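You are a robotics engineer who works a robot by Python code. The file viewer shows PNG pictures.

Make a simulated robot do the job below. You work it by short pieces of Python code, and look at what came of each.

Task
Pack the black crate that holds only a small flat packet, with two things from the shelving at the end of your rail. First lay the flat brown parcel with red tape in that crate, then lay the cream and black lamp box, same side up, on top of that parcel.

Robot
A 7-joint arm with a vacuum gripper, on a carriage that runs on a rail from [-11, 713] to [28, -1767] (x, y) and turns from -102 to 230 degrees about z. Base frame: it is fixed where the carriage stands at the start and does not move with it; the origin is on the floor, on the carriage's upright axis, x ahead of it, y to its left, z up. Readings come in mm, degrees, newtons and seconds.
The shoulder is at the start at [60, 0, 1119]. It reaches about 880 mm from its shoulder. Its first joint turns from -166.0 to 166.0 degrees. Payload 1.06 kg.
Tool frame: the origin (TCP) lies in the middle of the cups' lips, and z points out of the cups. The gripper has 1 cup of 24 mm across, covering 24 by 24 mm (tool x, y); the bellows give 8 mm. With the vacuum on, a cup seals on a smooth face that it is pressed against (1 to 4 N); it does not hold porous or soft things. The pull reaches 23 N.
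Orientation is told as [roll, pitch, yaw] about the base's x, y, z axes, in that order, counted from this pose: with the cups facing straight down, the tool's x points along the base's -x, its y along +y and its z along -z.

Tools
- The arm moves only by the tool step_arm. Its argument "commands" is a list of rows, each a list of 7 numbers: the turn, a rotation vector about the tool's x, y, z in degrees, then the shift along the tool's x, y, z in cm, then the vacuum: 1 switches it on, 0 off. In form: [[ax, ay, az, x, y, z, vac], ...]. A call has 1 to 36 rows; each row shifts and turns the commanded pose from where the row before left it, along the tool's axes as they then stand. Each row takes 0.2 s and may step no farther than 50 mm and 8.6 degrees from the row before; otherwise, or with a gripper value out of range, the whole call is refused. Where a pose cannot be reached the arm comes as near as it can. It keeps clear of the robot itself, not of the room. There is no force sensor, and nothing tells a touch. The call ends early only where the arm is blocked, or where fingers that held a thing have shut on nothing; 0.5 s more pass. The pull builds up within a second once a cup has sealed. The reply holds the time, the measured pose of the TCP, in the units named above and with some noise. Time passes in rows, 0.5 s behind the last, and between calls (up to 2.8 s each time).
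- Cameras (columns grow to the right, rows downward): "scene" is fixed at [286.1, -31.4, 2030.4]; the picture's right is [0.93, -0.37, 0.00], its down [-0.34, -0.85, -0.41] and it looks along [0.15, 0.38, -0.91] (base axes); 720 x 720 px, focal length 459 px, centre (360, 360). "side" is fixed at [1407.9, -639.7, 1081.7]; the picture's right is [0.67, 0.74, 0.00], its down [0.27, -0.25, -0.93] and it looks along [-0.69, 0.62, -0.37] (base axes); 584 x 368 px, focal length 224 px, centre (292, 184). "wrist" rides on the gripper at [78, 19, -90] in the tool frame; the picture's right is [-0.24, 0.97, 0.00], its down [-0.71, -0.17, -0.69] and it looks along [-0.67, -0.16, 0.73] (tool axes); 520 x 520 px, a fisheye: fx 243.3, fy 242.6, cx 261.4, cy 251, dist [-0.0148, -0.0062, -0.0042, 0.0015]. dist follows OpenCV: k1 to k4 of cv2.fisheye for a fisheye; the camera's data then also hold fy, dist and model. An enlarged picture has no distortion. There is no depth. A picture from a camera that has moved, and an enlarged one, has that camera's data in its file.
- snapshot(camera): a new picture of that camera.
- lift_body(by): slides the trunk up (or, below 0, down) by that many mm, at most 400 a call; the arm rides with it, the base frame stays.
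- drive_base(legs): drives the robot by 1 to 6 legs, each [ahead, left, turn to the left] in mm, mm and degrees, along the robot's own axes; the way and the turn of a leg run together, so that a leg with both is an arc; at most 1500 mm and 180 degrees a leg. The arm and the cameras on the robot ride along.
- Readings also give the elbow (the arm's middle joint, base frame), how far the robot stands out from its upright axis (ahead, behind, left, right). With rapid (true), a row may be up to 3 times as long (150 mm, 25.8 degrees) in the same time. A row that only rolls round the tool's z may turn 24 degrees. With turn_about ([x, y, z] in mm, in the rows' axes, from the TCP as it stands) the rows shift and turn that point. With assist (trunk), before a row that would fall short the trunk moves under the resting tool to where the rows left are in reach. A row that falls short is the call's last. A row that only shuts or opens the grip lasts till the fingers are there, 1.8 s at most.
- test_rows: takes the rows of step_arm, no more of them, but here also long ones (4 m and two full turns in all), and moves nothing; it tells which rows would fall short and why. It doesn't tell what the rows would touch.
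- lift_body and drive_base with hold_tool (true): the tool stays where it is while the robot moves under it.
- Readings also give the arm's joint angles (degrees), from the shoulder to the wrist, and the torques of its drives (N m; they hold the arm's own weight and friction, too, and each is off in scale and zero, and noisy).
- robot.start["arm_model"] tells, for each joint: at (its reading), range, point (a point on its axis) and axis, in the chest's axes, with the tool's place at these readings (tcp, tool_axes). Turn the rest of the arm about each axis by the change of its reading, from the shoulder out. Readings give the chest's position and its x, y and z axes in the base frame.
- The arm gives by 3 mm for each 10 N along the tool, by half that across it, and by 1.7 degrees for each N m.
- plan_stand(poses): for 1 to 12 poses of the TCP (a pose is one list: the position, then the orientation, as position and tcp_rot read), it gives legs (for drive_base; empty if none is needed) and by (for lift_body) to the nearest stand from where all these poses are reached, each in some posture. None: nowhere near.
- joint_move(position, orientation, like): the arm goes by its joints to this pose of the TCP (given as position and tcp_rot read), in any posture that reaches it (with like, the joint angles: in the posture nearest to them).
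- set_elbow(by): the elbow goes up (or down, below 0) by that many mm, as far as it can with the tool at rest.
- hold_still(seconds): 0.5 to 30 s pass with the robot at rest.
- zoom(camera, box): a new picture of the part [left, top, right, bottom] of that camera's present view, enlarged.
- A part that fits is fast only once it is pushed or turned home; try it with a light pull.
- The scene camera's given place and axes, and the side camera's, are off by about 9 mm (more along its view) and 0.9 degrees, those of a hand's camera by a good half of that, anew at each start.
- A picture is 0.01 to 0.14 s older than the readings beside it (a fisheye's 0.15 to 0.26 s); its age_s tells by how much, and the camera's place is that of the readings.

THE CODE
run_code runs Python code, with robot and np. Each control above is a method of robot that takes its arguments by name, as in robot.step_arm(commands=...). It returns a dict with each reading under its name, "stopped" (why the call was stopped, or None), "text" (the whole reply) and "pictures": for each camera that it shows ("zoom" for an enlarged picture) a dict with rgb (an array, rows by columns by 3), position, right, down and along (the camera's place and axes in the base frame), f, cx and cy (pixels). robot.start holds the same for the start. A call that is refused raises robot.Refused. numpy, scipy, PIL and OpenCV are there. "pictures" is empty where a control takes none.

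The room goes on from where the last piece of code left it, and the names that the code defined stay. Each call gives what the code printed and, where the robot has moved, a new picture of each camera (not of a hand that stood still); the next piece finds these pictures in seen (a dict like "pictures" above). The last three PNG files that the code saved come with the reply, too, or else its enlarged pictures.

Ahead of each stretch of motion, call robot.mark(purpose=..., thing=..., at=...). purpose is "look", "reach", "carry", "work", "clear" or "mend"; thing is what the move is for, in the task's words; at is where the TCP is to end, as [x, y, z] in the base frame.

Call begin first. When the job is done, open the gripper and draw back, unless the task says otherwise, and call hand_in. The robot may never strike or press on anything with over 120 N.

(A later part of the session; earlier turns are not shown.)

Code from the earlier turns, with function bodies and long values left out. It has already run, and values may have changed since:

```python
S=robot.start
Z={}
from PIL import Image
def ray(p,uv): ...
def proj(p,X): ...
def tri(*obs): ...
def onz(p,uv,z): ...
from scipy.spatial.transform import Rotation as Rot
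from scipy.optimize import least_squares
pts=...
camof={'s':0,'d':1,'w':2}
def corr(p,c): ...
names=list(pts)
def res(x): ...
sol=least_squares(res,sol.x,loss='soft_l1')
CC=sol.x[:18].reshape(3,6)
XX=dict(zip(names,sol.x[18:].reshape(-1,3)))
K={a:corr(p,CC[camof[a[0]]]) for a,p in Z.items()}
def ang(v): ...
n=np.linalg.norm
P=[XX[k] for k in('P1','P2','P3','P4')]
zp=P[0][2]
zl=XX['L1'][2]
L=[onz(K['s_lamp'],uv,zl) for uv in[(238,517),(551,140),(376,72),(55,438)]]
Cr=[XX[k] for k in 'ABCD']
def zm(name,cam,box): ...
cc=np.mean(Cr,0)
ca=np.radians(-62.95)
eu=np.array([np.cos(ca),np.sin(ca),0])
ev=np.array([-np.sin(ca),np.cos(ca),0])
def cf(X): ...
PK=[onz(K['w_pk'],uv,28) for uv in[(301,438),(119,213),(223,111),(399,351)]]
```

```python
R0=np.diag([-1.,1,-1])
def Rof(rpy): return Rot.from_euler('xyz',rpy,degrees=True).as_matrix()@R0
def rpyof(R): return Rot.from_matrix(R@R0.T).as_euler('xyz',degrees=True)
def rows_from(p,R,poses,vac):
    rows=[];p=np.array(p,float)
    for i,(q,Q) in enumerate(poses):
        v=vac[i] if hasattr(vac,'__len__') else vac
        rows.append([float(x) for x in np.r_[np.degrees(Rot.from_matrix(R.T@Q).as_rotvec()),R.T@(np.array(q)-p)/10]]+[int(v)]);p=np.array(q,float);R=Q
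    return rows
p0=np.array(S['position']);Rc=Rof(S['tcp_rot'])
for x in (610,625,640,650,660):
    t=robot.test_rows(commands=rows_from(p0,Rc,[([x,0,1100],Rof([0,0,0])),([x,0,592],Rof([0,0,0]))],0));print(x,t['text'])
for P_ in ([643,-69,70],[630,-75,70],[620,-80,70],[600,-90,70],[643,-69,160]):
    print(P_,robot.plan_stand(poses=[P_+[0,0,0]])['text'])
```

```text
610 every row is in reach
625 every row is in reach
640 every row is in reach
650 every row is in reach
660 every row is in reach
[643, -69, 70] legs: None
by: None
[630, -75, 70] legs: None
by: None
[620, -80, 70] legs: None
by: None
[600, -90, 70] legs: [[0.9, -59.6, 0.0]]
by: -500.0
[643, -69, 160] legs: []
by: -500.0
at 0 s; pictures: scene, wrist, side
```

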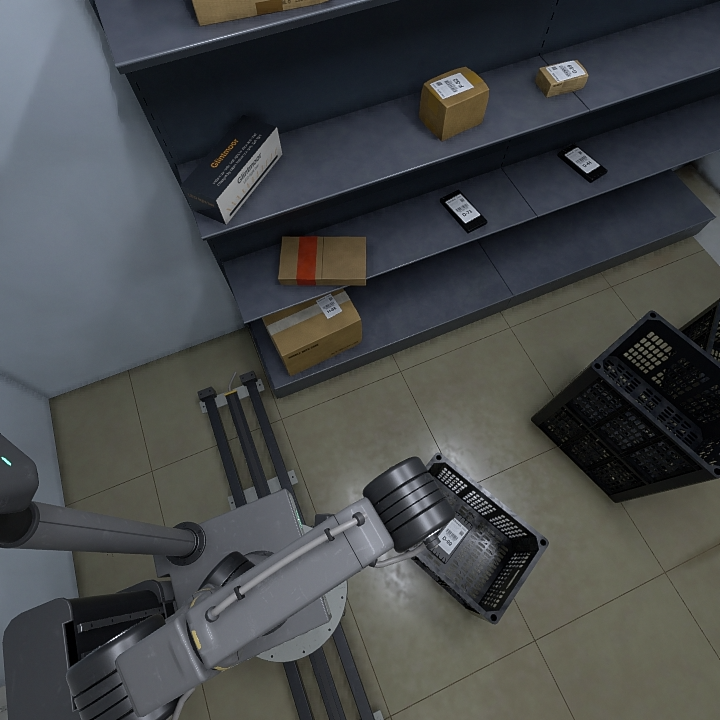

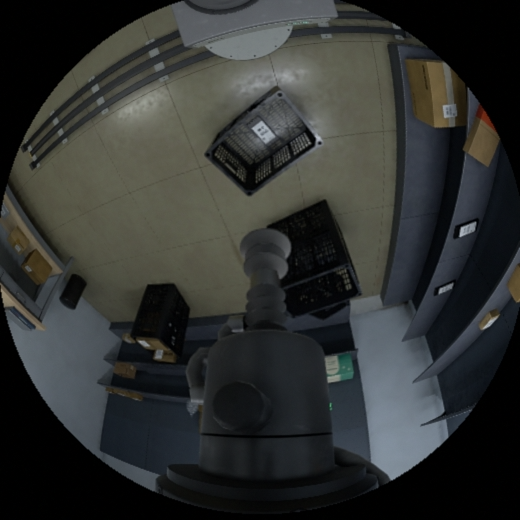

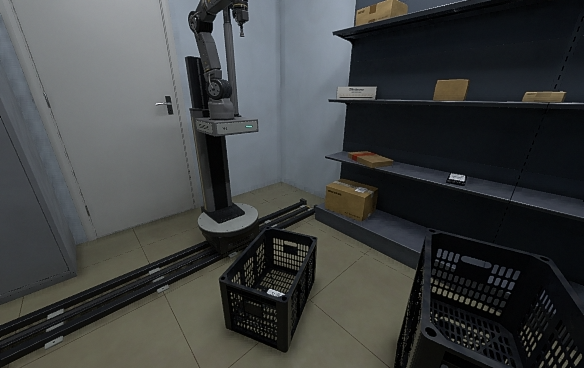

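```python
AM=S['arm_model'];q0=np.array(AM['at']);JP=np.array(AM['point']);JA=np.array(AM['axis']);JA/=np.linalg.norm(JA,axis=1)[:,None]
def fk(q,chest=np.zeros(3),Rch=np.eye(3)):
    R=np.eye(3);t=np.zeros(3);pp=[];aa=[]
    for i in range(7):
        pp.append(R@JP[i]+t);aa.append(R@JA[i])
        Ri=Rot.from_rotvec(JA[i]*np.radians(q[i]-q0[i])).as_matrix()
        t=t+R@(JP[i]-Ri@JP[i]);R=R@Ri
    return Rch@(R@np.array(AM['tcp'])+t)+chest,Rch@R@np.array(AM['tool_axes']).T,np.array(pp)@Rch.T+chest,np.array(aa)@Rch.T
def ik(p,R,chest,q3=0,qi=(0,60,0,60,0,60,0)):
    def f(q):
        a,B,_,_=fk(q,chest);return np.r_[a-p,300*Rot.from_matrix(B@R.T).as_rotvec(),q[2]-q3]
    s=least_squares(f,np.array(qi,float));return s.x,s.cost
def seg(a,b,k=40): return a+np.linspace(0,1,k)[:,None]*(b-a)
rim=np.vstack([seg(cc+eu*a+ev*b,cc+eu*c+ev*d,80) for a,b,c,d in[(-226,-152,226,-152),(-245,-172,245,-172),(-226,-152,-226,152),(226,-152,226,152)]])
from scipy.spatial.distance import cdist
for nm,p,yaw,ch in[('place',[650,-82,68],0,[1,-80,594]),('place',[650,-82,68],0,[0,0,594]),('place',[641,-86,68],0,[0,0,594]),('lampplace',[643,-69,158],-23,[0,0,594]),('par',[544,971,641],40,[-9,580,720]),('par',[544,971,700],40,[-9,580,720]),('lamp',[328,1003,1150],80,[-9,580,994]),('lamp',[328,1003,1195],80,[-9,580,994])]:
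    q,c=ik(np.array(p,float),Rof([0,0,yaw]),np.array(ch,float));_,_,pp,aa=fk(q,np.array(ch,float))
    fa=seg(pp[5]-aa[4]*348,pp[5])
    print(nm,q,round(c,2),'elbow',pp[3],'rim',round(cdist(fa,rim).min()),'lips',[round(cdist(fa,seg(np.array([183,852,z]),np.array([900,862,z]),200)).min()) for z in(1044,1065,1499)])
def path(ctrl,rpy0,rpy1,vmax=45,ramp=3,turn=(0,1),ramp_out=None):
    """smooth spline through control polygon, eased speed; returns poses per row"""
    from scipy.interpolate import BSpline
    C=np.array(ctrl,float);k=min(3,len(C)-1)
    t=np.r_[[0]*k,np.linspace(0,1,len(C)-k+1),[1]*k];X=BSpline(t,C,k)(np.linspace(0,1,600))
    s=np.r_[0,np.cumsum(np.linalg.norm(np.diff(X,axis=0),axis=1))];Lg=s[-1];ro=ramp_out or ramp
    for N in range(2,200):
        i=np.arange(N)+.5;w=np.sin(np.pi/2*np.minimum(1,i/ramp))*np.sin(np.pi/2*np.minimum(1,(N-i)/ro))
        if Lg/w.sum()<=vmax: break
    si=np.cumsum(w)/w.sum();Ra,Rb=Rof(rpy0),Rof(rpy1);rv=Rot.from_matrix(Rb@Ra.T).as_rotvec();out=[]
    for a in si:
        b=np.clip((a-turn[0])/(turn[1]-turn[0]),0,1);b=0.5*b+0.5*b*b*(3-2*b)
        out.append((np.array([np.interp(a*Lg,s,X[:,j]) for j in range(3)]),Rot.from_rotvec(rv*b).as_matrix()@Ra))
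    return out
pu=np.array([np.cos(np.radians(-22.5)),np.sin(np.radians(-22.5)),0]);pv=np.array([-pu[1],pu[0],0])
pc=np.mean(P,0);G1=pc+15*pu;print(G1)
```

```text
place [  0.2 103.3   0.   31.   -0.   45.8  -0.2] 0.0 elbow [375. -81. 482.] rim 80 lips [1078, 1089, 1363]
place [  7.9 106.9   0.   23.3  -0.   49.8  -7.9] 0.0 elbow [363.3 -42.1 462.3] rim 76 lips [1057, 1068, 1352]
place [  8.4 102.6   0.   32.4  -0.   45.   -8.4] 0.0 elbow [371.9 -46.1 485.8] rim 80 lips [1050, 1060, 1339]
lampplace [ 6.7 83.2 -0.  56.4 -0.  40.4 16.2] 0.0 elbow [391.1 -39.1 596.7] rim 148 lips [992, 1002, 1256]
par [-38.4  52.    0.   53.2  -0.   74.8  -1.6] 0.0 elbow [273.5 756.5 894.6] rim 914 lips [141, 160, 576]
par [-38.4  50.6   0.   46.   -0.   83.3  -1.6] 0.0 elbow [270.  753.7 901.6] rim 922 lips [122, 143, 569]
lamp [-56.8  22.6  -0.   63.2  -0.   94.2 -23.2] 0.0 elbow [ 139.5  715.2 1285.6] rim 1220 lips [290, 269, 164]
lamp [-56.8  25.4   0.   51.3  -0.  103.2 -23.2] 0.0 elbow [ 147.2  726.9 1277.4] rim 1215 lips [295, 275, 143]
[544.  970.9 644.8]
at 0 s; pictures: none, as the robot has not moved
```

```python
robot.mark(purpose='reach',thing='flat brown parcel with red tape',at=[float(x) for x in G1])
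r=robot.drive_base(legs=[[-9.1,580,0]]);print(r['text'])
if not r['stopped']:
    r=robot.lift_body(by=-400);print(r['text'])
```

```text
time: 3.6
position: [341.2, 572.9, 1342.3]
tcp_rot: [0.0, 0.0, -0.4]
joint angles: [-33.2, -16.6, -24.1, 95.5, -6.8, 99.6, 8.9]
joint torques: [0.13, -2.06, 1.64, -6.29, 0.02, 0.0, -0.06]
elbow: [7.8, 526.9, 1447.9]
trunk travel left (down, up): [-526.0, 64.0]
robot x, y, heading: [-10.9, 574.7, -0.4]
stands out: [393.0, 223.0, 350.0, 2554.0]
chest position: [-9.4, 574.2, 1119.1]
chest axes: [[1.0, -0.0078, -0.0002], [0.0078, 1.0, 0.0001], [0.0002, -0.0001, 1.0]]
time: 8.9
position: [340.5, 573.8, 942.3]
tcp_rot: [0.0, 0.0, -0.4]
joint angles: [-33.1, -16.5, -24.0, 95.4, -6.7, 99.7, 8.9]
joint torques: [0.2, -2.75, 1.71, -6.03, -0.03, -0.11, -0.02]
elbow: [6.0, 532.5, 1046.4]
trunk travel left (down, up): [-126.0, 464.0]
robot x, y, heading: [-11.0, 575.0, -0.4]
stands out: [393.0, 223.0, 350.0, 2555.0]
chest position: [-8.7, 577.1, 720.2]
chest axes: [[1.0, -0.0078, 0.0], [0.0078, 1.0, 0.0], [0.0, 0.0, 1.0]]
at 9 s; pictures: scene, wrist, side
```

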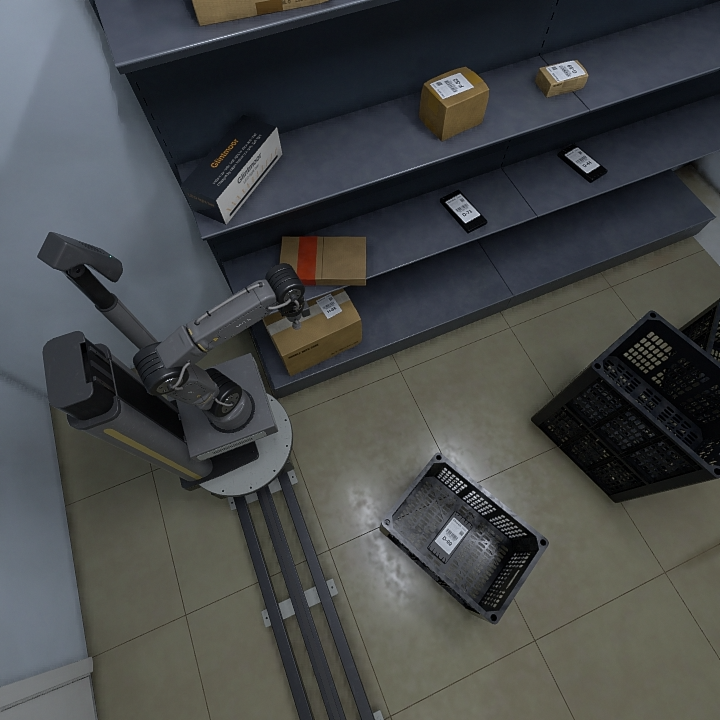

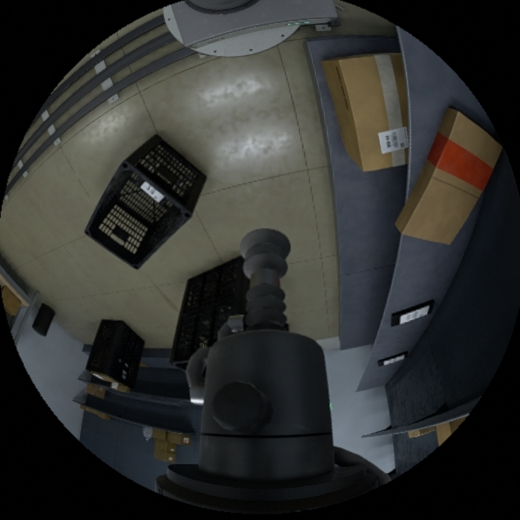

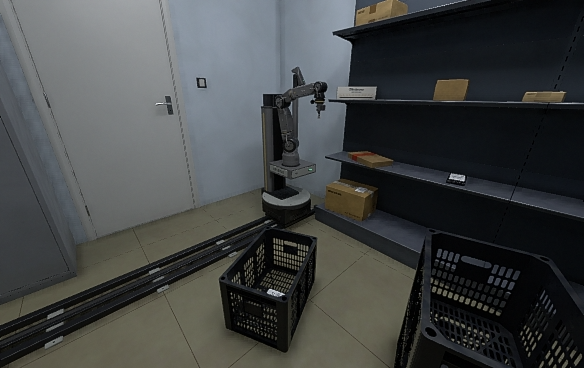

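```python
RW={}  # tool rotation at each wrist picture
for a in Z:
    if a[0]=='w': RW[a]=np.eye(3)
def readpose(k=6):
    rs=[robot.snapshot(camera='side') for i in range(k)]
    if 'position' not in rs[0]: return None
    return np.mean([x['position'] for x in rs],0),np.mean([x['tcp_rot'] for x in rs],0),np.mean([x['joint torques'] for x in rs],0),np.mean([x['joint angles'] for x in rs],0)
print(robot.snapshot(camera='side')['text'])
rp=readpose();print(rp)
zm('s_h1','scene',[240,240,360,360]);zm('d_h1','side',[272,75,369,136]);zm('w_p1','wrist',[375,95,520,255])
for a in('s_h1','d_h1','w_p1'): Image.fromarray(Z[a]['rgb']).save(a+'.png')
print(proj(K['s_h1'],r['position']),proj(K['d_h1'],r['position']),[proj(K['w_p1'],XX[k]) for k in('P1','P2','P2b','P3','P4')])
```

```text
taken
None
[352.9 515.3] [283.5 263. ] [array([324.2, 284.6]), array([163.9, 492.7]), array([155. , 480.9]), array([244.6, 503. ]), array([455.4, 314.9])]
at 9 s; pictures: s_h1.png, d_h1.png, w_p1.png
```

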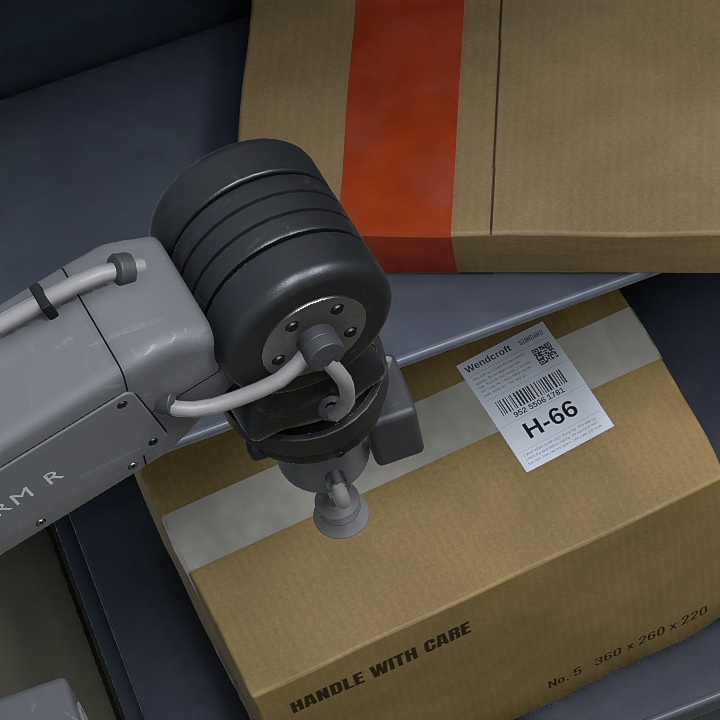

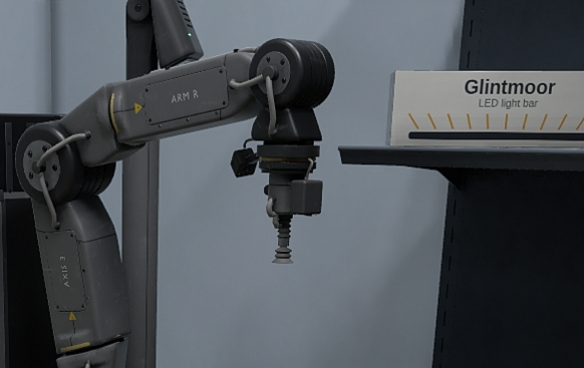

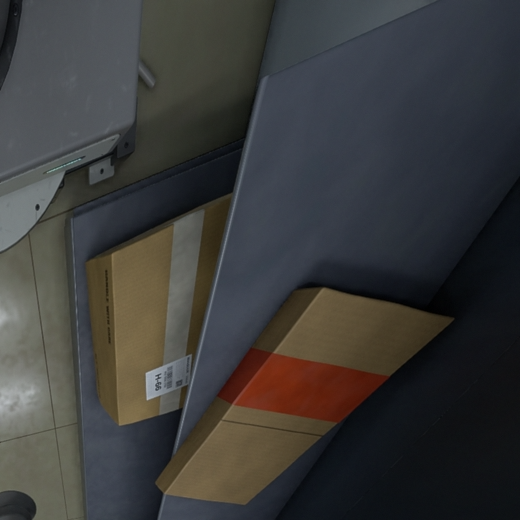

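```python
pts['TC2']=[('s_h1',341,514),('d_h1',282.5,262)]
for k,uv in dict(P1=(323,287),P2=(164,493),P2b=(155,482),P3=(245,505),P4=(454,318)).items(): pts[k].append(('w_p1',)+uv)
known={'TCP':[350,1.2,1342.3],'TC2':[340.7,573.4,942.4]}
def refit():
    global CC,XX,K,names
    names=list(pts)
    X0=[XX[k] if k in XX else (known[k] if k in known else tri(*[(Z[a],(u,v)) for a,u,v in pts[k]])[0]) for k in names]
    def res(x):
        C=x[:18].reshape(3,6);X=x[18:].reshape(-1,3);r=[];cache={}
        for k,Pp in zip(names,X):
            for a,u,v in pts[k]:
                if a not in cache: cache[a]=corr2(a,C)
                r+=list((proj(cache[a],Pp)-(u,v))/1.2)
            if k in('T1','T2','T3','T4'): r.append(Pp[2]/0.5)
            if k in known: r+=list((Pp-known[k])/0.8)
        zc=[X[names.index(k)][2] for k in 'ABCD'];r+=list((zc-np.mean(zc))/0.5)
        zc=[X[names.index(k)][2] for k in ('P1','P2','P3','P4')];r+=list((zc-np.mean(zc))/1.)
        for i,s in enumerate((1,1,.55)): r+=list(C[i,:3]/(7*s))+list(C[i,3:]/(0.6*s))
        return np.array(r)
    sol=least_squares(res,np.r_[CC.ravel(),np.ravel(X0)],loss='soft_l1')
    CC=sol.x[:18].reshape(3,6);XX=dict(zip(names,sol.x[18:].reshape(-1,3)));K={a:corr2(a,CC) for a in Z}
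def corr2(a,C):
    c=C[camof[a[0]]]
    if a[0]=='w':
        Rw=RW.get(a,np.eye(3));c=np.r_[Rw@c[:3],Rw@c[3:]]
    return corr(Z[a],c)
def zm(name,cam,box):
    Z[name]=robot.zoom(camera=cam,box=box)['pictures']['zoom']
    if cam=='wrist': RW[name]=Rof(r['tcp_rot'])@R0.T
    K[name]=corr2(name,CC);return K[name]
refit();print(np.round(CC,2).tolist())
for k in names: print(k,XX[k],[np.round(proj(K[a],XX[k])-(u,v),1).tolist() for a,u,v in pts[k]])
pc=np.mean([XX[k] for k in('P1','P2','P3','P4')],0)
seam=(onz(K['s_par'],(379,189),pc[2])+onz(K['s_par'],(370,406),pc[2]))/2
G1=pc+15*pu;print(pc,seam,G1)
H1=G1+[0,0,35]
ps=path([r['position'],[420,660,790],[490,820,715],[H1[0],H1[1]-15,712],H1],r['tcp_rot'],[0,0,40],vmax=46,turn=(0,.9))
for p,R in ps: print(p,rpyof(R))
rows=rows_from(r['position'],Rof(r['tcp_rot']),ps,0)
t=robot.test_rows(commands=rows);print(t['text'])
if 'every row' in t['text'] and n(G1-[544,971,645])<10:
    robot.mark(purpose='reach',thing='flat brown parcel with red tape',at=[float(x) for x in G1])
    r=robot.step_arm(commands=rows);print(r['text'])
```

```text
[[3.04, -5.53, -1.19, 0.2, 0.62, -0.21], [1.75, -3.39, 2.03, 0.32, -0.08, 0.01], [0.8, -3.59, -0.93, -0.37, -0.31, -0.15]]
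A [679.9 196.6 314.5] [[-0.0, 0.3], [0.4, -0.3], [0.2, 0.1]]
B [ 883.6 -204.2  314.4] [[0.0, 0.3], [0.6, -0.4], [-0.0, 0.0]]
C [ 615.2 -341.   314.5] [[-0.2, -0.2], [-0.1, 0.5], [-0.3, 0.2]]
D [411.7  59.8 314.5] [[-0.4, 0.2], [0.2, 0.0]]
T1 [163.5 670.1  -0. ] [[0.0, 0.1], [-0.4, -0.3], [0.5, 0.3]]
T2 [764.9 680.7   0. ] [[-0.2, -1.0], [-2.8, 1.8], [-0.1, 0.6]]
T3 [ 782.2 -521.9   -0. ] [[0.0, -0.1], [-0.4, -0.0]]
T4 [1384.  -512.9   -0. ] [[-0.0, -0.0], [-0.1, 0.2]]
P1 [354.9 946.4 645.2] [[-0.1, 0.4], [0.2, 0.1], [0.2, 0.1], [0.2, 0.3]]
P2 [645.  826.5 644.8] [[-0.3, 0.2], [0.5, -0.7], [-0.2, 0.7]]
P2b [644.1 825.5 604.9] [[0.0, -0.5], [-0.2, -0.1], [-1.0, -0.5], [-0.2, -0.1]]
P3 [716.1 998.2 645.4] [[0.2, -0.2], [0.0, 0.3], [0.6, -0.2], [-0.7, -1.0]]
P4 [ 427.  1120.8  645.3] [[0.3, -0.2], [-0.2, 0.2], [-0.1, -0.4]]
L1 [ 259.6  864.1 1154. ] [[0.2, -0.4], [-1.3, 0.4]]
L2 [ 477.9 1049.9 1154.5] [[0.0, -0.1], [-0.2, 0.1]]
S1 [188.5 848.9 602.1] [[-0.3, 0.8], [1.1, -0.3]]
S1b [ 186.6 1123.7  603.5] [[-0.3, 0.7], [1.0, -0.3]]
S2 [ 188.4  848.1 1064.2] [[-0.0, 0.0], [0.1, -0.0]]
S3 [ 187.9  852.8 1518.5] [[-0.1, 0.2], [1.1, -0.5]]
S3u [ 188.6  856.4 1498.5] [[0.0, -0.1], [-0.3, 0.2]]
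TCP [ 350.     1.3 1342.2] [[-0.1, -0.1]]
TC2 [340.6 573.5 942.5] [[0.2, -0.1], [-0.5, 0.2]]
[535.8 973.  645.2] [534.9 972.9 645.2] [549.6 967.2 645.2]
[345.4 579.1 933. ] [0.  0.  0.1]
[358.6 594.2 908.1] [0.  0.  1.9]
[376.8 616.5 875.1] [0. 0. 5.]
[395.7 641.9 842.6] [0.  0.  8.9]
[414.6 670.  812.5] [ 0.   0.  13.2]
[433.3 701.3 785.6] [ 0.   0.  17.9]
[451.7 736.  763. ] [ 0.   0.  22.6]
[469.7 773.7 745.6] [ 0.   0.  27.2]
[487.5 813.4 732.9] [ 0.   0.  31.5]
[505.5 853.9 723.4] [ 0.   0.  35.3]
[523.4 894.7 715.1] [ 0.   0.  38.3]
[539.6 934.  704.7] [ 0.  0. 40.]
[548.6 960.5 689.6] [ 0.  0. 40.]
[549.6 967.2 680.2] [ 0.  0. 40.]
every row is in reach
time: 12.2
position: [550.7, 966.9, 682.8]
tcp_rot: [-0.1, 0.0, 39.8]
joint angles: [-42.7, 52.8, -10.4, 45.4, 8.1, 82.3, -4.9]
joint torques: [0.48, -19.44, -0.03, -6.61, 0.04, -0.1, -0.03]
elbow: [269.5, 760.6, 891.0]
joints allow a turn about the tool's z of: [190.0, -180.0]
trunk travel left (down, up): [-126.0, 464.0]
robot x, y, heading: [-10.9, 575.0, -0.4]
stands out: [610.0, 223.0, 449.0, 2555.0]
chest position: [-9.0, 575.5, 718.5]
chest axes: [[1.0, -0.0078, 0.0], [0.0078, 1.0, 0.0], [0.0, 0.0, 1.0]]
at 12 s; pictures: scene, wrist, side
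```

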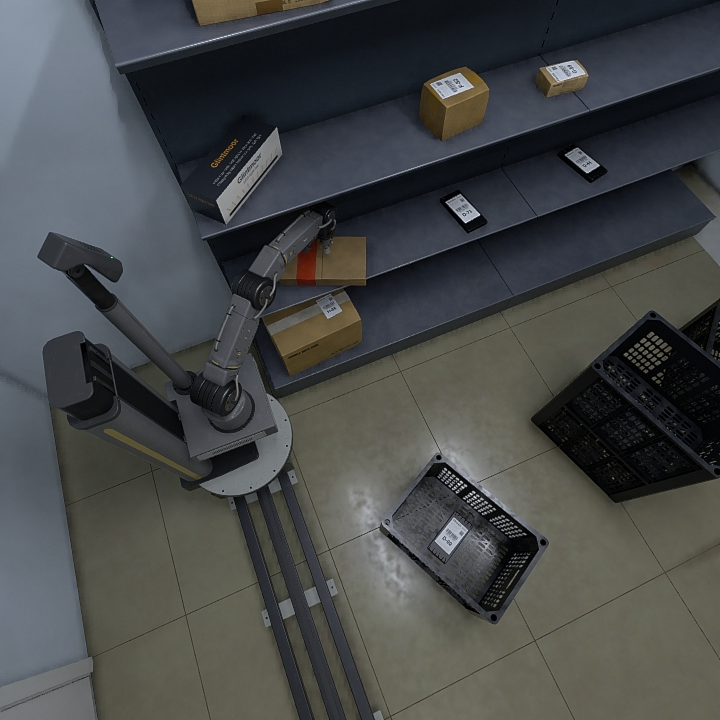

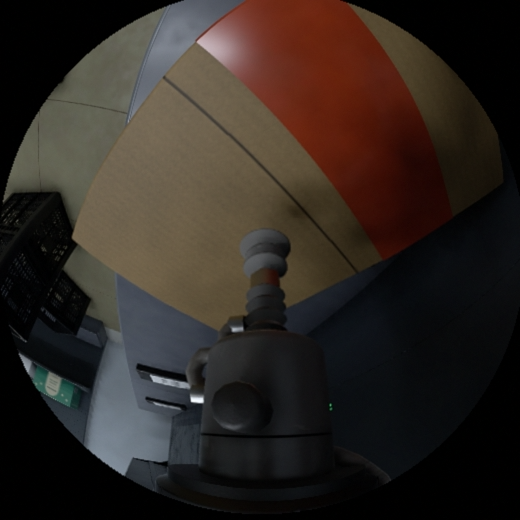

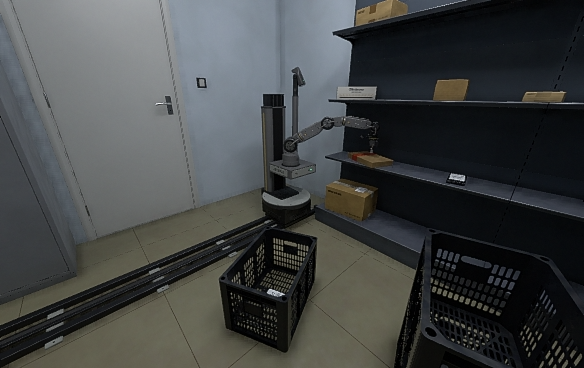

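```python
tq_free=np.array(r['joint torques']);r_h1=r
Z['w_h']=seen['wrist'];RW['w_h']=Rof(r['tcp_rot'])@R0.T;K['w_h']=corr2('w_h',CC)
print('cup px',proj(K['w_h'],r['position']),proj(Z['w_h'],r['position']))
for kk in (K['w_h'],Z['w_h']):
    a,b=onz(kk,(164,77),645),onz(kk,(359,272),645);print(a,b,(a+b)/2,n(a-b),onz(kk,(73,238),645))
zm('s_h2','scene',[265,190,385,310]);zm('d_h2','side',[325,115,422,176])
print(proj(K['s_h2'],r['position']),proj(K['d_h2'],r['position']),proj(K['s_h2'],G1),proj(K['d_h2'],G1))
```

```text
cup px [271.7 244.2] [263.6 247. ]
[502.7 883.2 645. ] [ 575.2 1062.9  645. ] [538.9 973.1 645. ] 193.80166006656765 [648.7 825.7 645. ]
[498.9 885.5 645. ] [ 571.2 1066.   645. ] [535.  975.7 645. ] 194.45036569552545 [644.2 829.  645. ]
[370.1 365.1] [278.7 224.1] [373.  403.7] [274.2 252.3]
at 12 s; pictures: 054_zoom.png, 055_zoom.png
```

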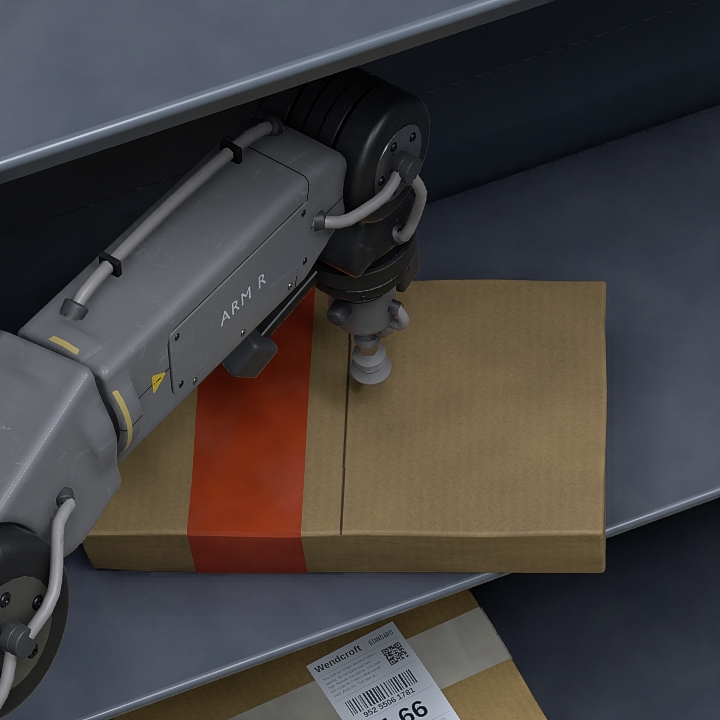

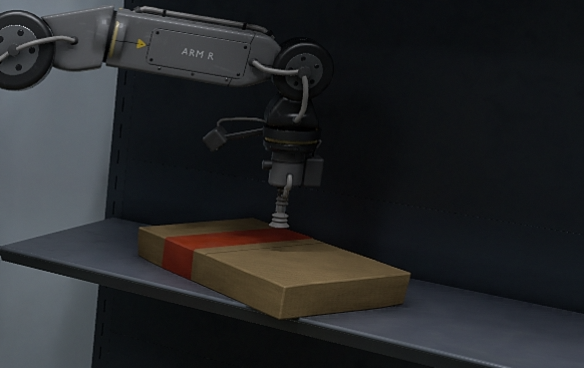

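```python
robot.mark(purpose='reach',thing='flat brown parcel with red tape',at=[float(x) for x in G1])
rows=[[0,0,0,0,0,d,v] for d,v in[(1.0,0),(1.5,0),(0.9,1),(0.45,1),(0.2,1),(0,1),(0,1)]]
r=robot.step_arm(commands=rows);print(r['text'])
zm('d_h3','side',[325,115,422,176]);zm('w_h3','wrist',[200,180,330,310]);
```

```text
time: 13.6
position: [551.3, 965.5, 645.9]
tcp_rot: [-0.2, -0.1, 39.7]
joint angles: [-43.0, 53.5, -10.0, 50.1, 8.1, 76.7, -5.0]
joint torques: [-0.04, 2.25, 1.24, 5.53, 0.04, -0.11, -0.07]
elbow: [267.3, 765.2, 886.1]
joints allow a turn about the tool's z of: [190.0, -180.0]
trunk travel left (down, up): [-126.0, 464.0]
robot x, y, heading: [-11.0, 575.0, -0.4]
stands out: [609.0, 223.0, 448.0, 2555.0]
chest position: [-9.4, 575.2, 718.6]
chest axes: [[1.0, -0.0078, 0.0006], [0.0078, 1.0, 0.0005], [-0.0006, -0.0005, 1.0]]
at 14 s; pictures: scene, wrist, side, 057_zoom.png, 058_zoom.png
```

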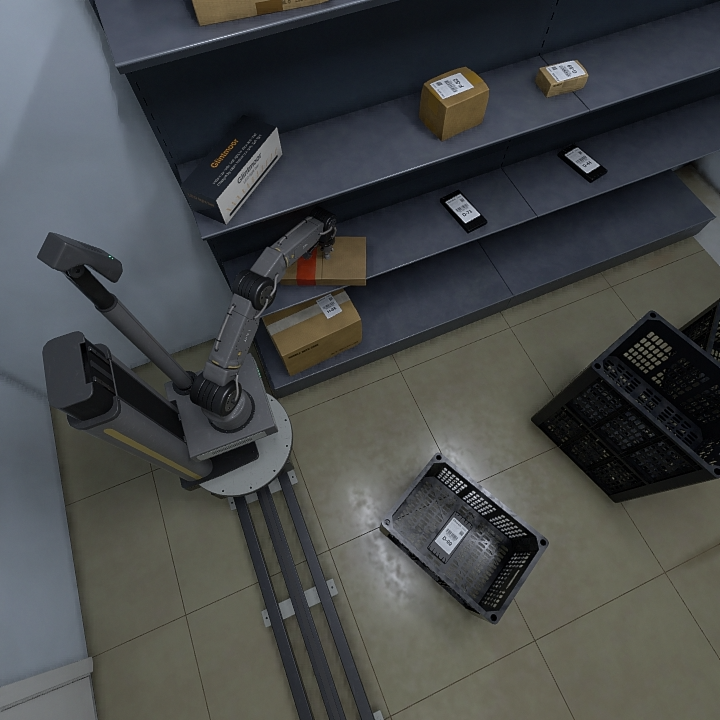

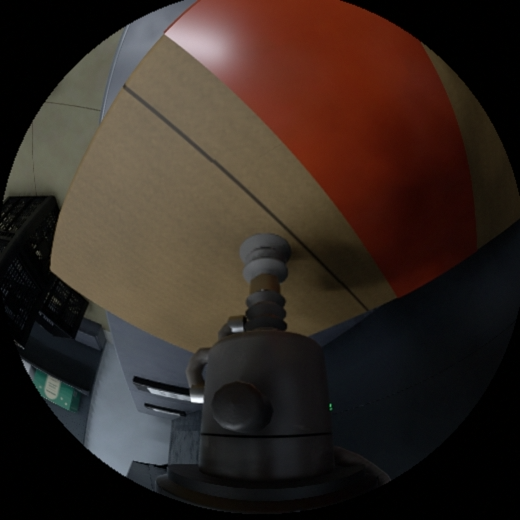

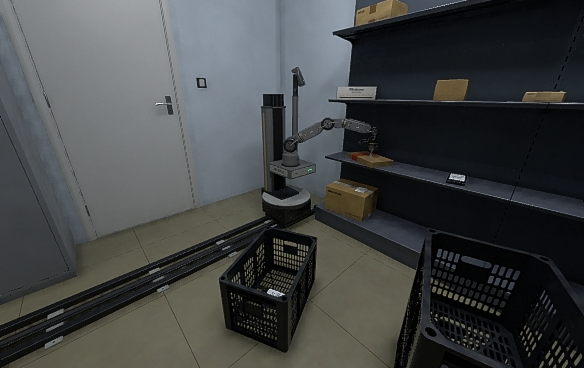

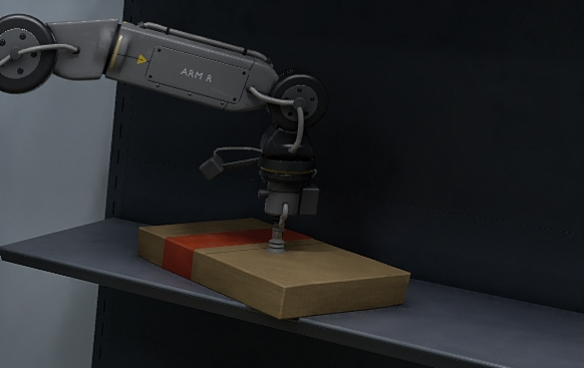

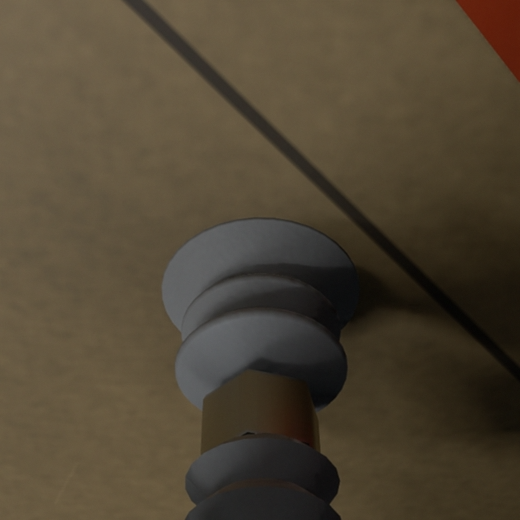

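```python
r_g1=r
cc=np.mean([XX[k] for k in 'ABCD'],0);print(cc)
T1=cc+15*eu;T1[2]=73
robot.mark(purpose='carry',thing='flat brown parcel with red tape',at=[float(x) for x in T1])
rows=[[0,0,0,0,0,-d,1] for d in(0.5,0.9,1.2,1.0,0.5)]
r=robot.step_arm(commands=rows);print(r['text'])
zm('d_h4','side',[325,115,422,176]);zm('s_h4','scene',[265,190,385,310]);
```

```text
[647.6 -72.2 314.5]
time: 15.0
position: [550.8, 967.1, 681.2]
tcp_rot: [-0.3, 0.0, 39.7]
joint angles: [-42.8, 52.6, -9.9, 45.8, 7.6, 82.0, -4.5]
joint torques: [0.2, -7.0, 0.67, 0.06, 0.01, 0.0, -0.01]
elbow: [265.9, 764.6, 890.4]
joints allow a turn about the tool's z of: [190.0, -180.0]
trunk travel left (down, up): [-126.0, 464.0]
robot x, y, heading: [-11.0, 575.0, -0.4]
stands out: [608.0, 223.0, 450.0, 2555.0]
chest position: [-8.9, 575.6, 718.5]
chest axes: [[1.0, -0.0078, -0.0002], [0.0078, 1.0, -0.0002], [0.0002, 0.0002, 1.0]]
at 15 s; pictures: scene, wrist, side, 061_zoom.png, 062_zoom.png
```

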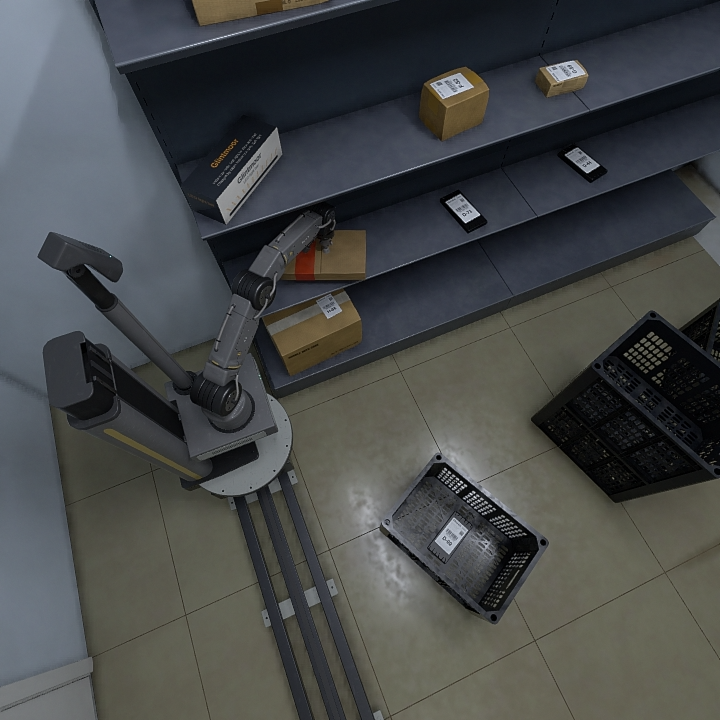

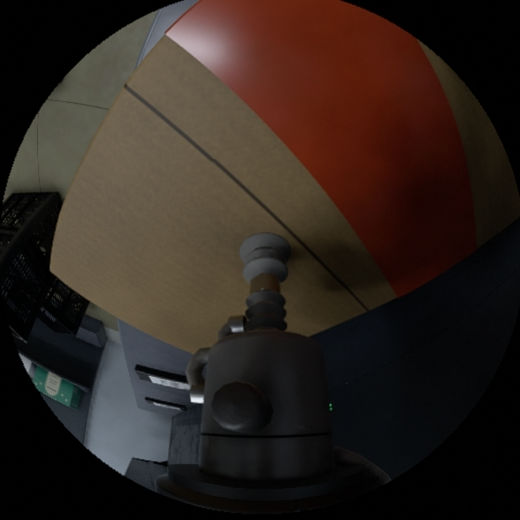

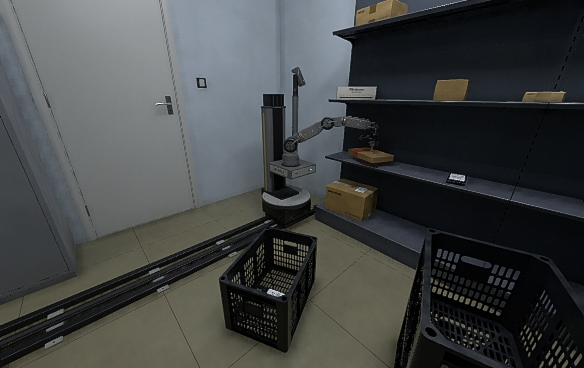

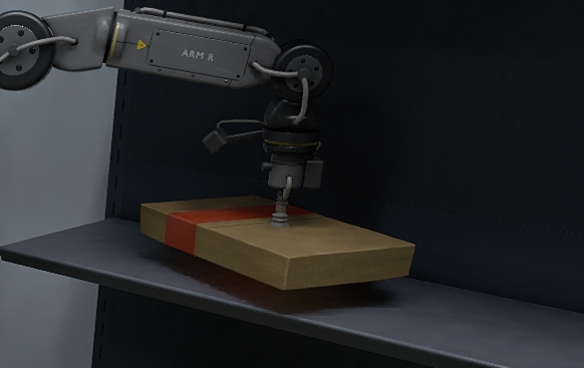

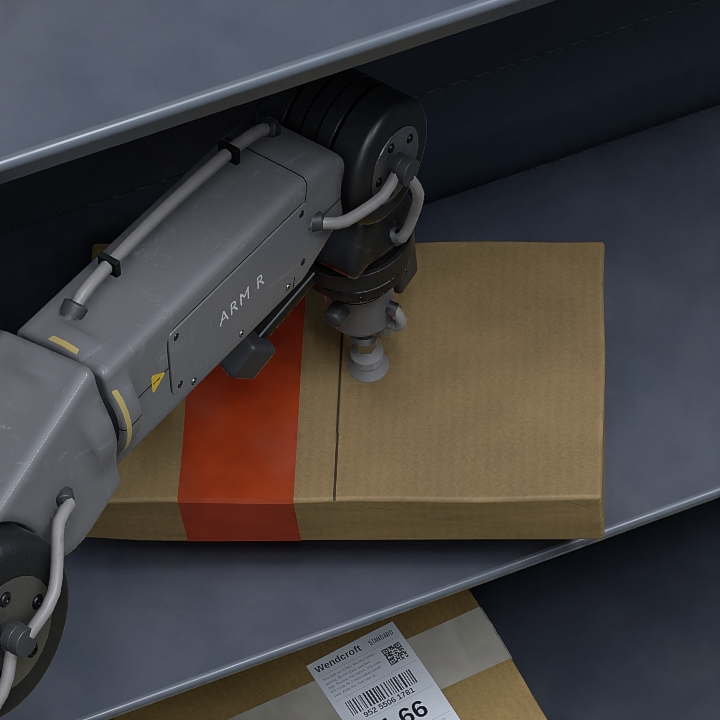

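```python
Q=[tri((K['s_h4'],a),(K['d_h4'],b)) for a,b in[((603,498),(290,258)),((604,243),(415,245))]];print(Q)
print('tape',tri((K['s_h4'],(179,501)),(K['d_h4'],(168,213))))
ps=path([r['position'],[575,880,688],[635,700,686],[642,549,655]],r['tcp_rot'],[0,0,-0.8],vmax=40,ramp=4,turn=(0.05,1))
for p,R in ps: print(p,rpyof(R))
rows=rows_from(r['position'],Rof(r['tcp_rot']),ps,1)
t=robot.test_rows(commands=rows);print(t['text'])
if 'every row' in t['text']:
    r=robot.step_arm(commands=rows);print(r['text'])
```

```text
[(array([644.5, 827.7, 680. ]), array([0.5, 0.5])), (array([715.3, 998.7, 681.2]), array([0.1, 0.1]))]
tape (array([414.2, 920.8, 680.4]), array([0.6, 0.6]))
[552.8 959.8 681.7] [-0.3  0.  39.7]
[558.8 939.2 682.9] [-0.3 -0.  39.3]
[567.8 908.3 684. ] [-0.3 -0.  37.2]
[578.4 871.9 684.4] [-0.3 -0.  33.9]
[588.9 834.6 684. ] [-0.2 -0.  30. ]
[599.  797.2 682.9] [-0.2 -0.  25.5]
[608.4 759.7 681.1] [-0.2 -0.  20.8]
[617.  722.  678.5] [-0.1 -0.  16. ]
[624.8 684.2 675.1] [-0.1 -0.  11.4]
[631.5 646.3 670.8] [-0.1 -0.   7.1]
[636.8 609.1 665.7] [-0.  -0.   3.5]
[640.1 577.5 660.5] [-0.  -0.   0.9]
[641.6 556.4 656.5] [-0.  -0.  -0.4]
[642. 549. 655.] [ 0.   0.  -0.8]
every row is in reach
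time: 18.2
position: [640.9, 547.6, 653.8]
tcp_rot: [0.0, 0.1, -0.4]
joint angles: [-9.5, 44.5, -20.5, 67.1, 15.1, 71.1, -10.6]
joint torques: [0.11, -6.44, 0.56, 0.19, -0.03, -0.01, -0.02]
elbow: [309.0, 602.9, 929.2]
joints allow a turn about the tool's z of: [200.0, -180.0]
trunk travel left (down, up): [-126.0, 464.0]
robot x, y, heading: [-11.0, 575.0, -0.4]
stands out: [696.0, 223.0, 350.0, 2555.0]
chest position: [-8.6, 574.8, 717.9]
chest axes: [[1.0, -0.0078, -0.0003], [0.0078, 1.0, 0.0], [0.0003, 0.0, 1.0]]
at 18 s; pictures: scene, wrist, side
```

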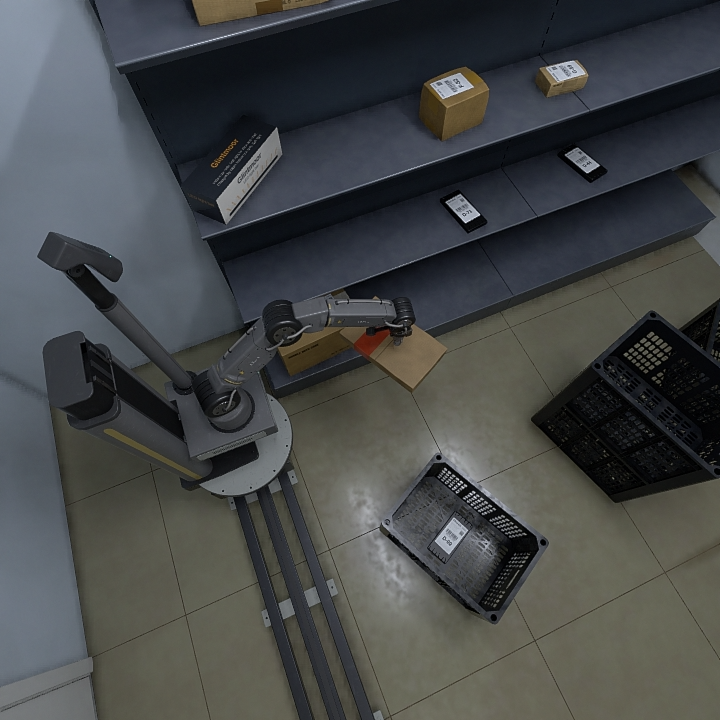

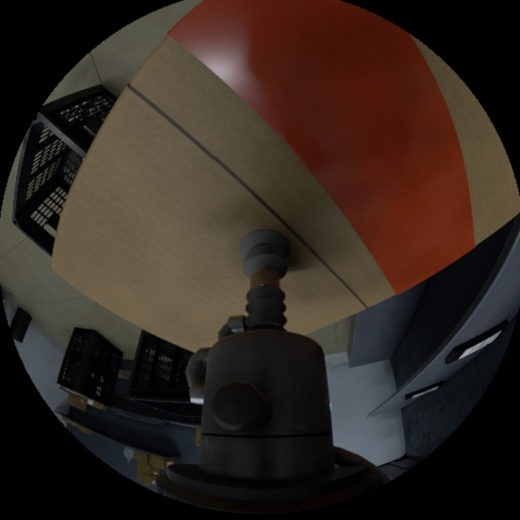

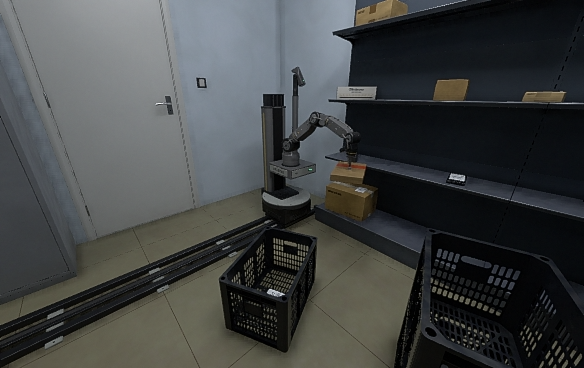

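```python
zm('s_cr0','scene',[372,445,557,630]);zm('s_pk0','scene',[390,480,510,600]);zm('d_pk0','side',[225,255,322,316])
robot.mark(purpose='carry',thing='flat brown parcel with red tape',at=[float(x) for x in T1])
def leg_to(y):
    x0,y0,h=r['robot x, y, heading'];d=np.array([-0.01573*(y-y0),y-y0]);h=np.radians(h)
    return [float(d[0]*np.cos(h)+d[1]*np.sin(h)),float(-d[0]*np.sin(h)+d[1]*np.cos(h)),0.]
r=robot.drive_base(legs=[leg_to(575+(T1[1]-548))]);print(r['text'])
if not r['stopped']:
    r=robot.lift_body(by=-126);print(r['text'])
```

```text
time: 22.0
position: [653.1, -107.9, 652.9]
tcp_rot: [0.0, 0.1, 0.1]
joint angles: [-9.5, 44.5, -20.5, 67.1, 15.0, 71.1, -10.5]
joint torques: [0.1, -6.58, 0.39, 0.01, -0.02, 0.01, -0.02]
elbow: [314.2, -59.8, 931.6]
trunk travel left (down, up): [-126.0, 464.0]
robot x, y, heading: [1.9, -88.1, 0.0]
stands out: [696.0, 223.0, 1011.0, 1893.0]
chest position: [0.9, -86.7, 718.4]
chest axes: [[1.0, -0.0002, -0.0002], [0.0002, 1.0, 0.0], [0.0002, 0.0, 1.0]]
time: 24.1
position: [653.7, -109.8, 528.3]
tcp_rot: [0.0, 0.1, 0.1]
joint angles: [-9.6, 44.5, -20.6, 66.9, 15.2, 71.2, -10.6]
joint torques: [0.19, -6.43, 0.69, 0.23, 0.03, -0.07, -0.08]
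elbow: [315.6, -55.5, 803.8]
trunk travel left (down, up): [0.0, 590.0]
robot x, y, heading: [1.8, -88.5, 0.0]
stands out: [697.0, 223.0, 1011.0, 1892.0]
chest position: [2.0, -87.1, 593.3]
chest axes: [[1.0, -0.0002, -0.0003], [0.0002, 1.0, 0.0], [0.0003, 0.0, 1.0]]
at 24 s; pictures: scene, wrist, side, 067_zoom.png, 068_zoom.png, 069_zoom.png
```

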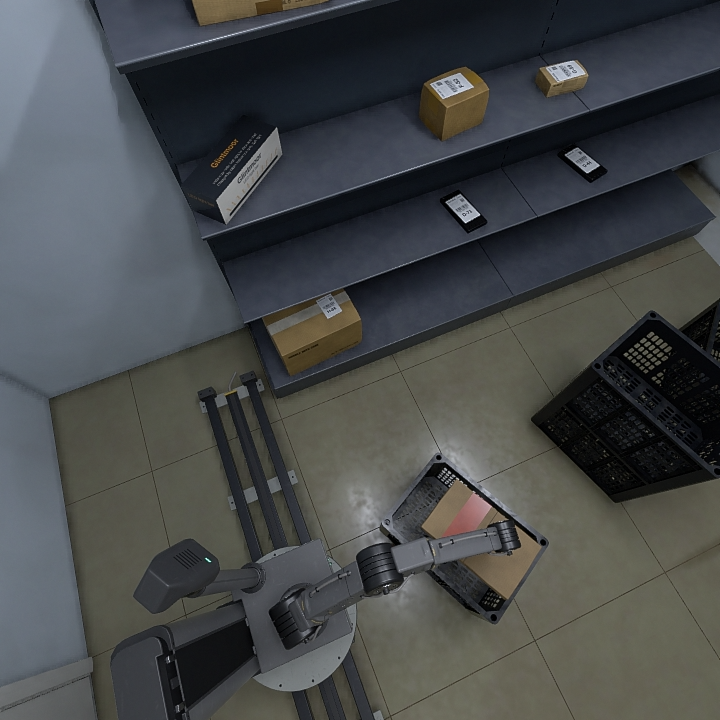

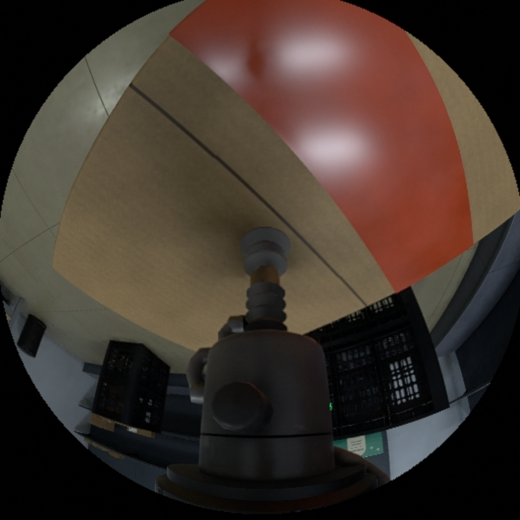

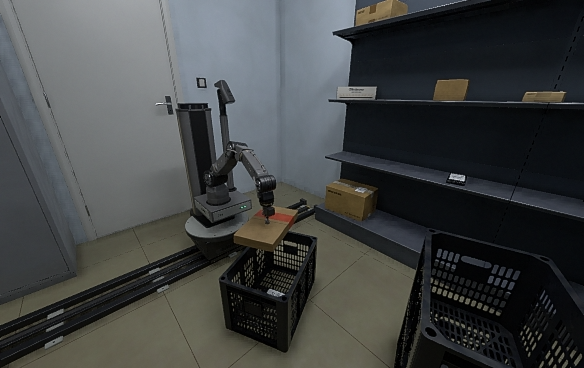

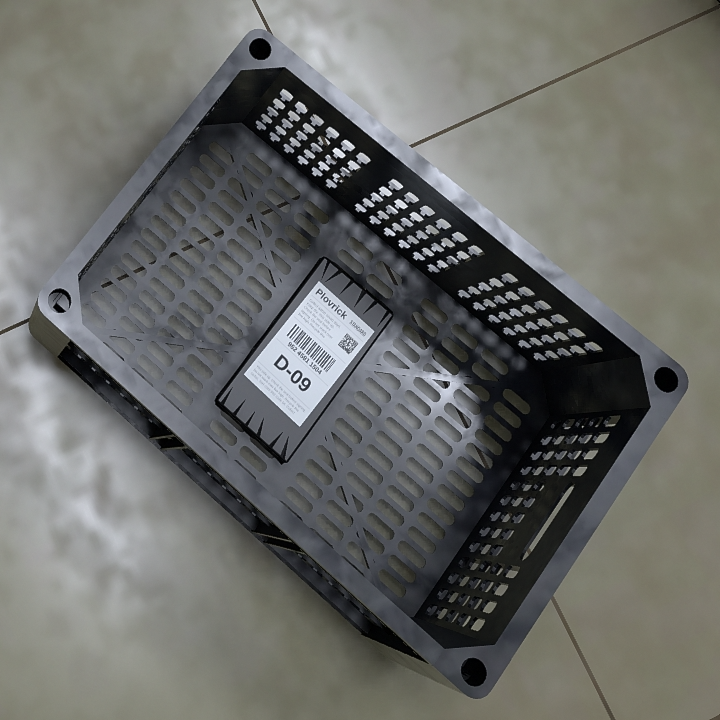

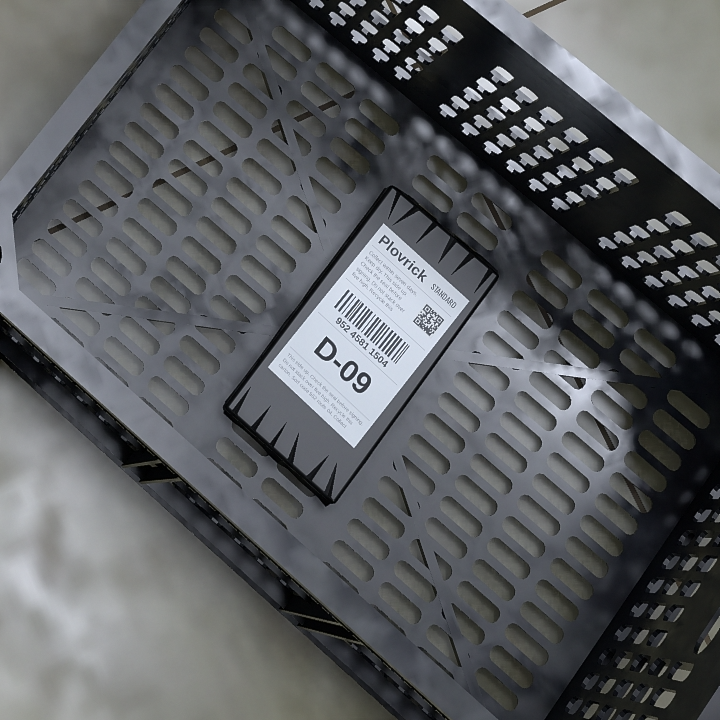

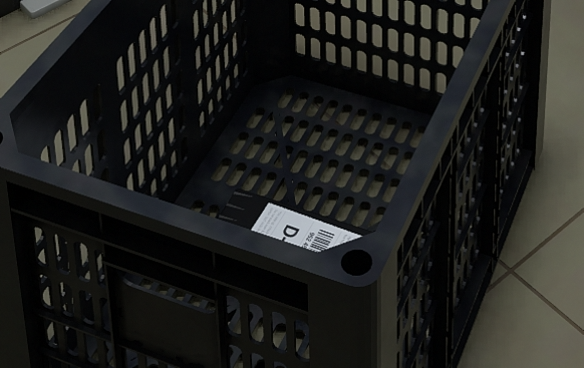

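```python
print('label corner',tri((K['s_pk0'],(262,383)),(K['d_pk0'],(268.5,203))),tri((K['s_pk0'],(262,383)),(K['d_pk0'],(268.5,203)),(K['w_pk'],(251,173))))
print('barcode corner',tri((K['s_pk0'],(333,305)),(K['d_pk0'],(320,229))))
PK=[onz(K['s_pk0'],uv,28) for uv in[(391,184),(499,275),(334,502),(224,409)]];print([cf(x) for x in PK],cf(np.mean(PK,0)))
HC0=[onz(K['s_cr0'],uv,314.5) for uv in[(259.5,48.5),(665,379),(473.5,671.5),(59.5,300)]];print(HC0,np.mean(HC0,0))
zm('s_c1','scene',[400,460,560,620]);zm('d_c1','side',[205,165,335,260]);
print(proj(K['d_c1'],r['position']))
```

```text
label corner (array([575. , -66.4,  28.2]), array([5.1, 5.1])) (array([577.2, -65.7,  30.2]), array([7.1, 3.2, 4. ]))
barcode corner (array([637.7, -44.9,  31. ]), array([0.7, 0.7]))
[array([-45.5,  94.2,  28. ]), array([45.3, 94.1, 28. ]), array([ 44.8, -93.7,  28. ]), array([-45., -96.,  28.])] [-0.1 -0.3 28. ]
[array([679.6, 196.9, 314.5]), array([ 883.3, -203.6,  314.5]), array([ 615.4, -340.9,  314.5]), array([411.5,  60. , 314.5])] [647.4 -71.9 314.5]
[283.6 224. ]
at 24 s; pictures: 073_zoom.png, 074_zoom.png
```

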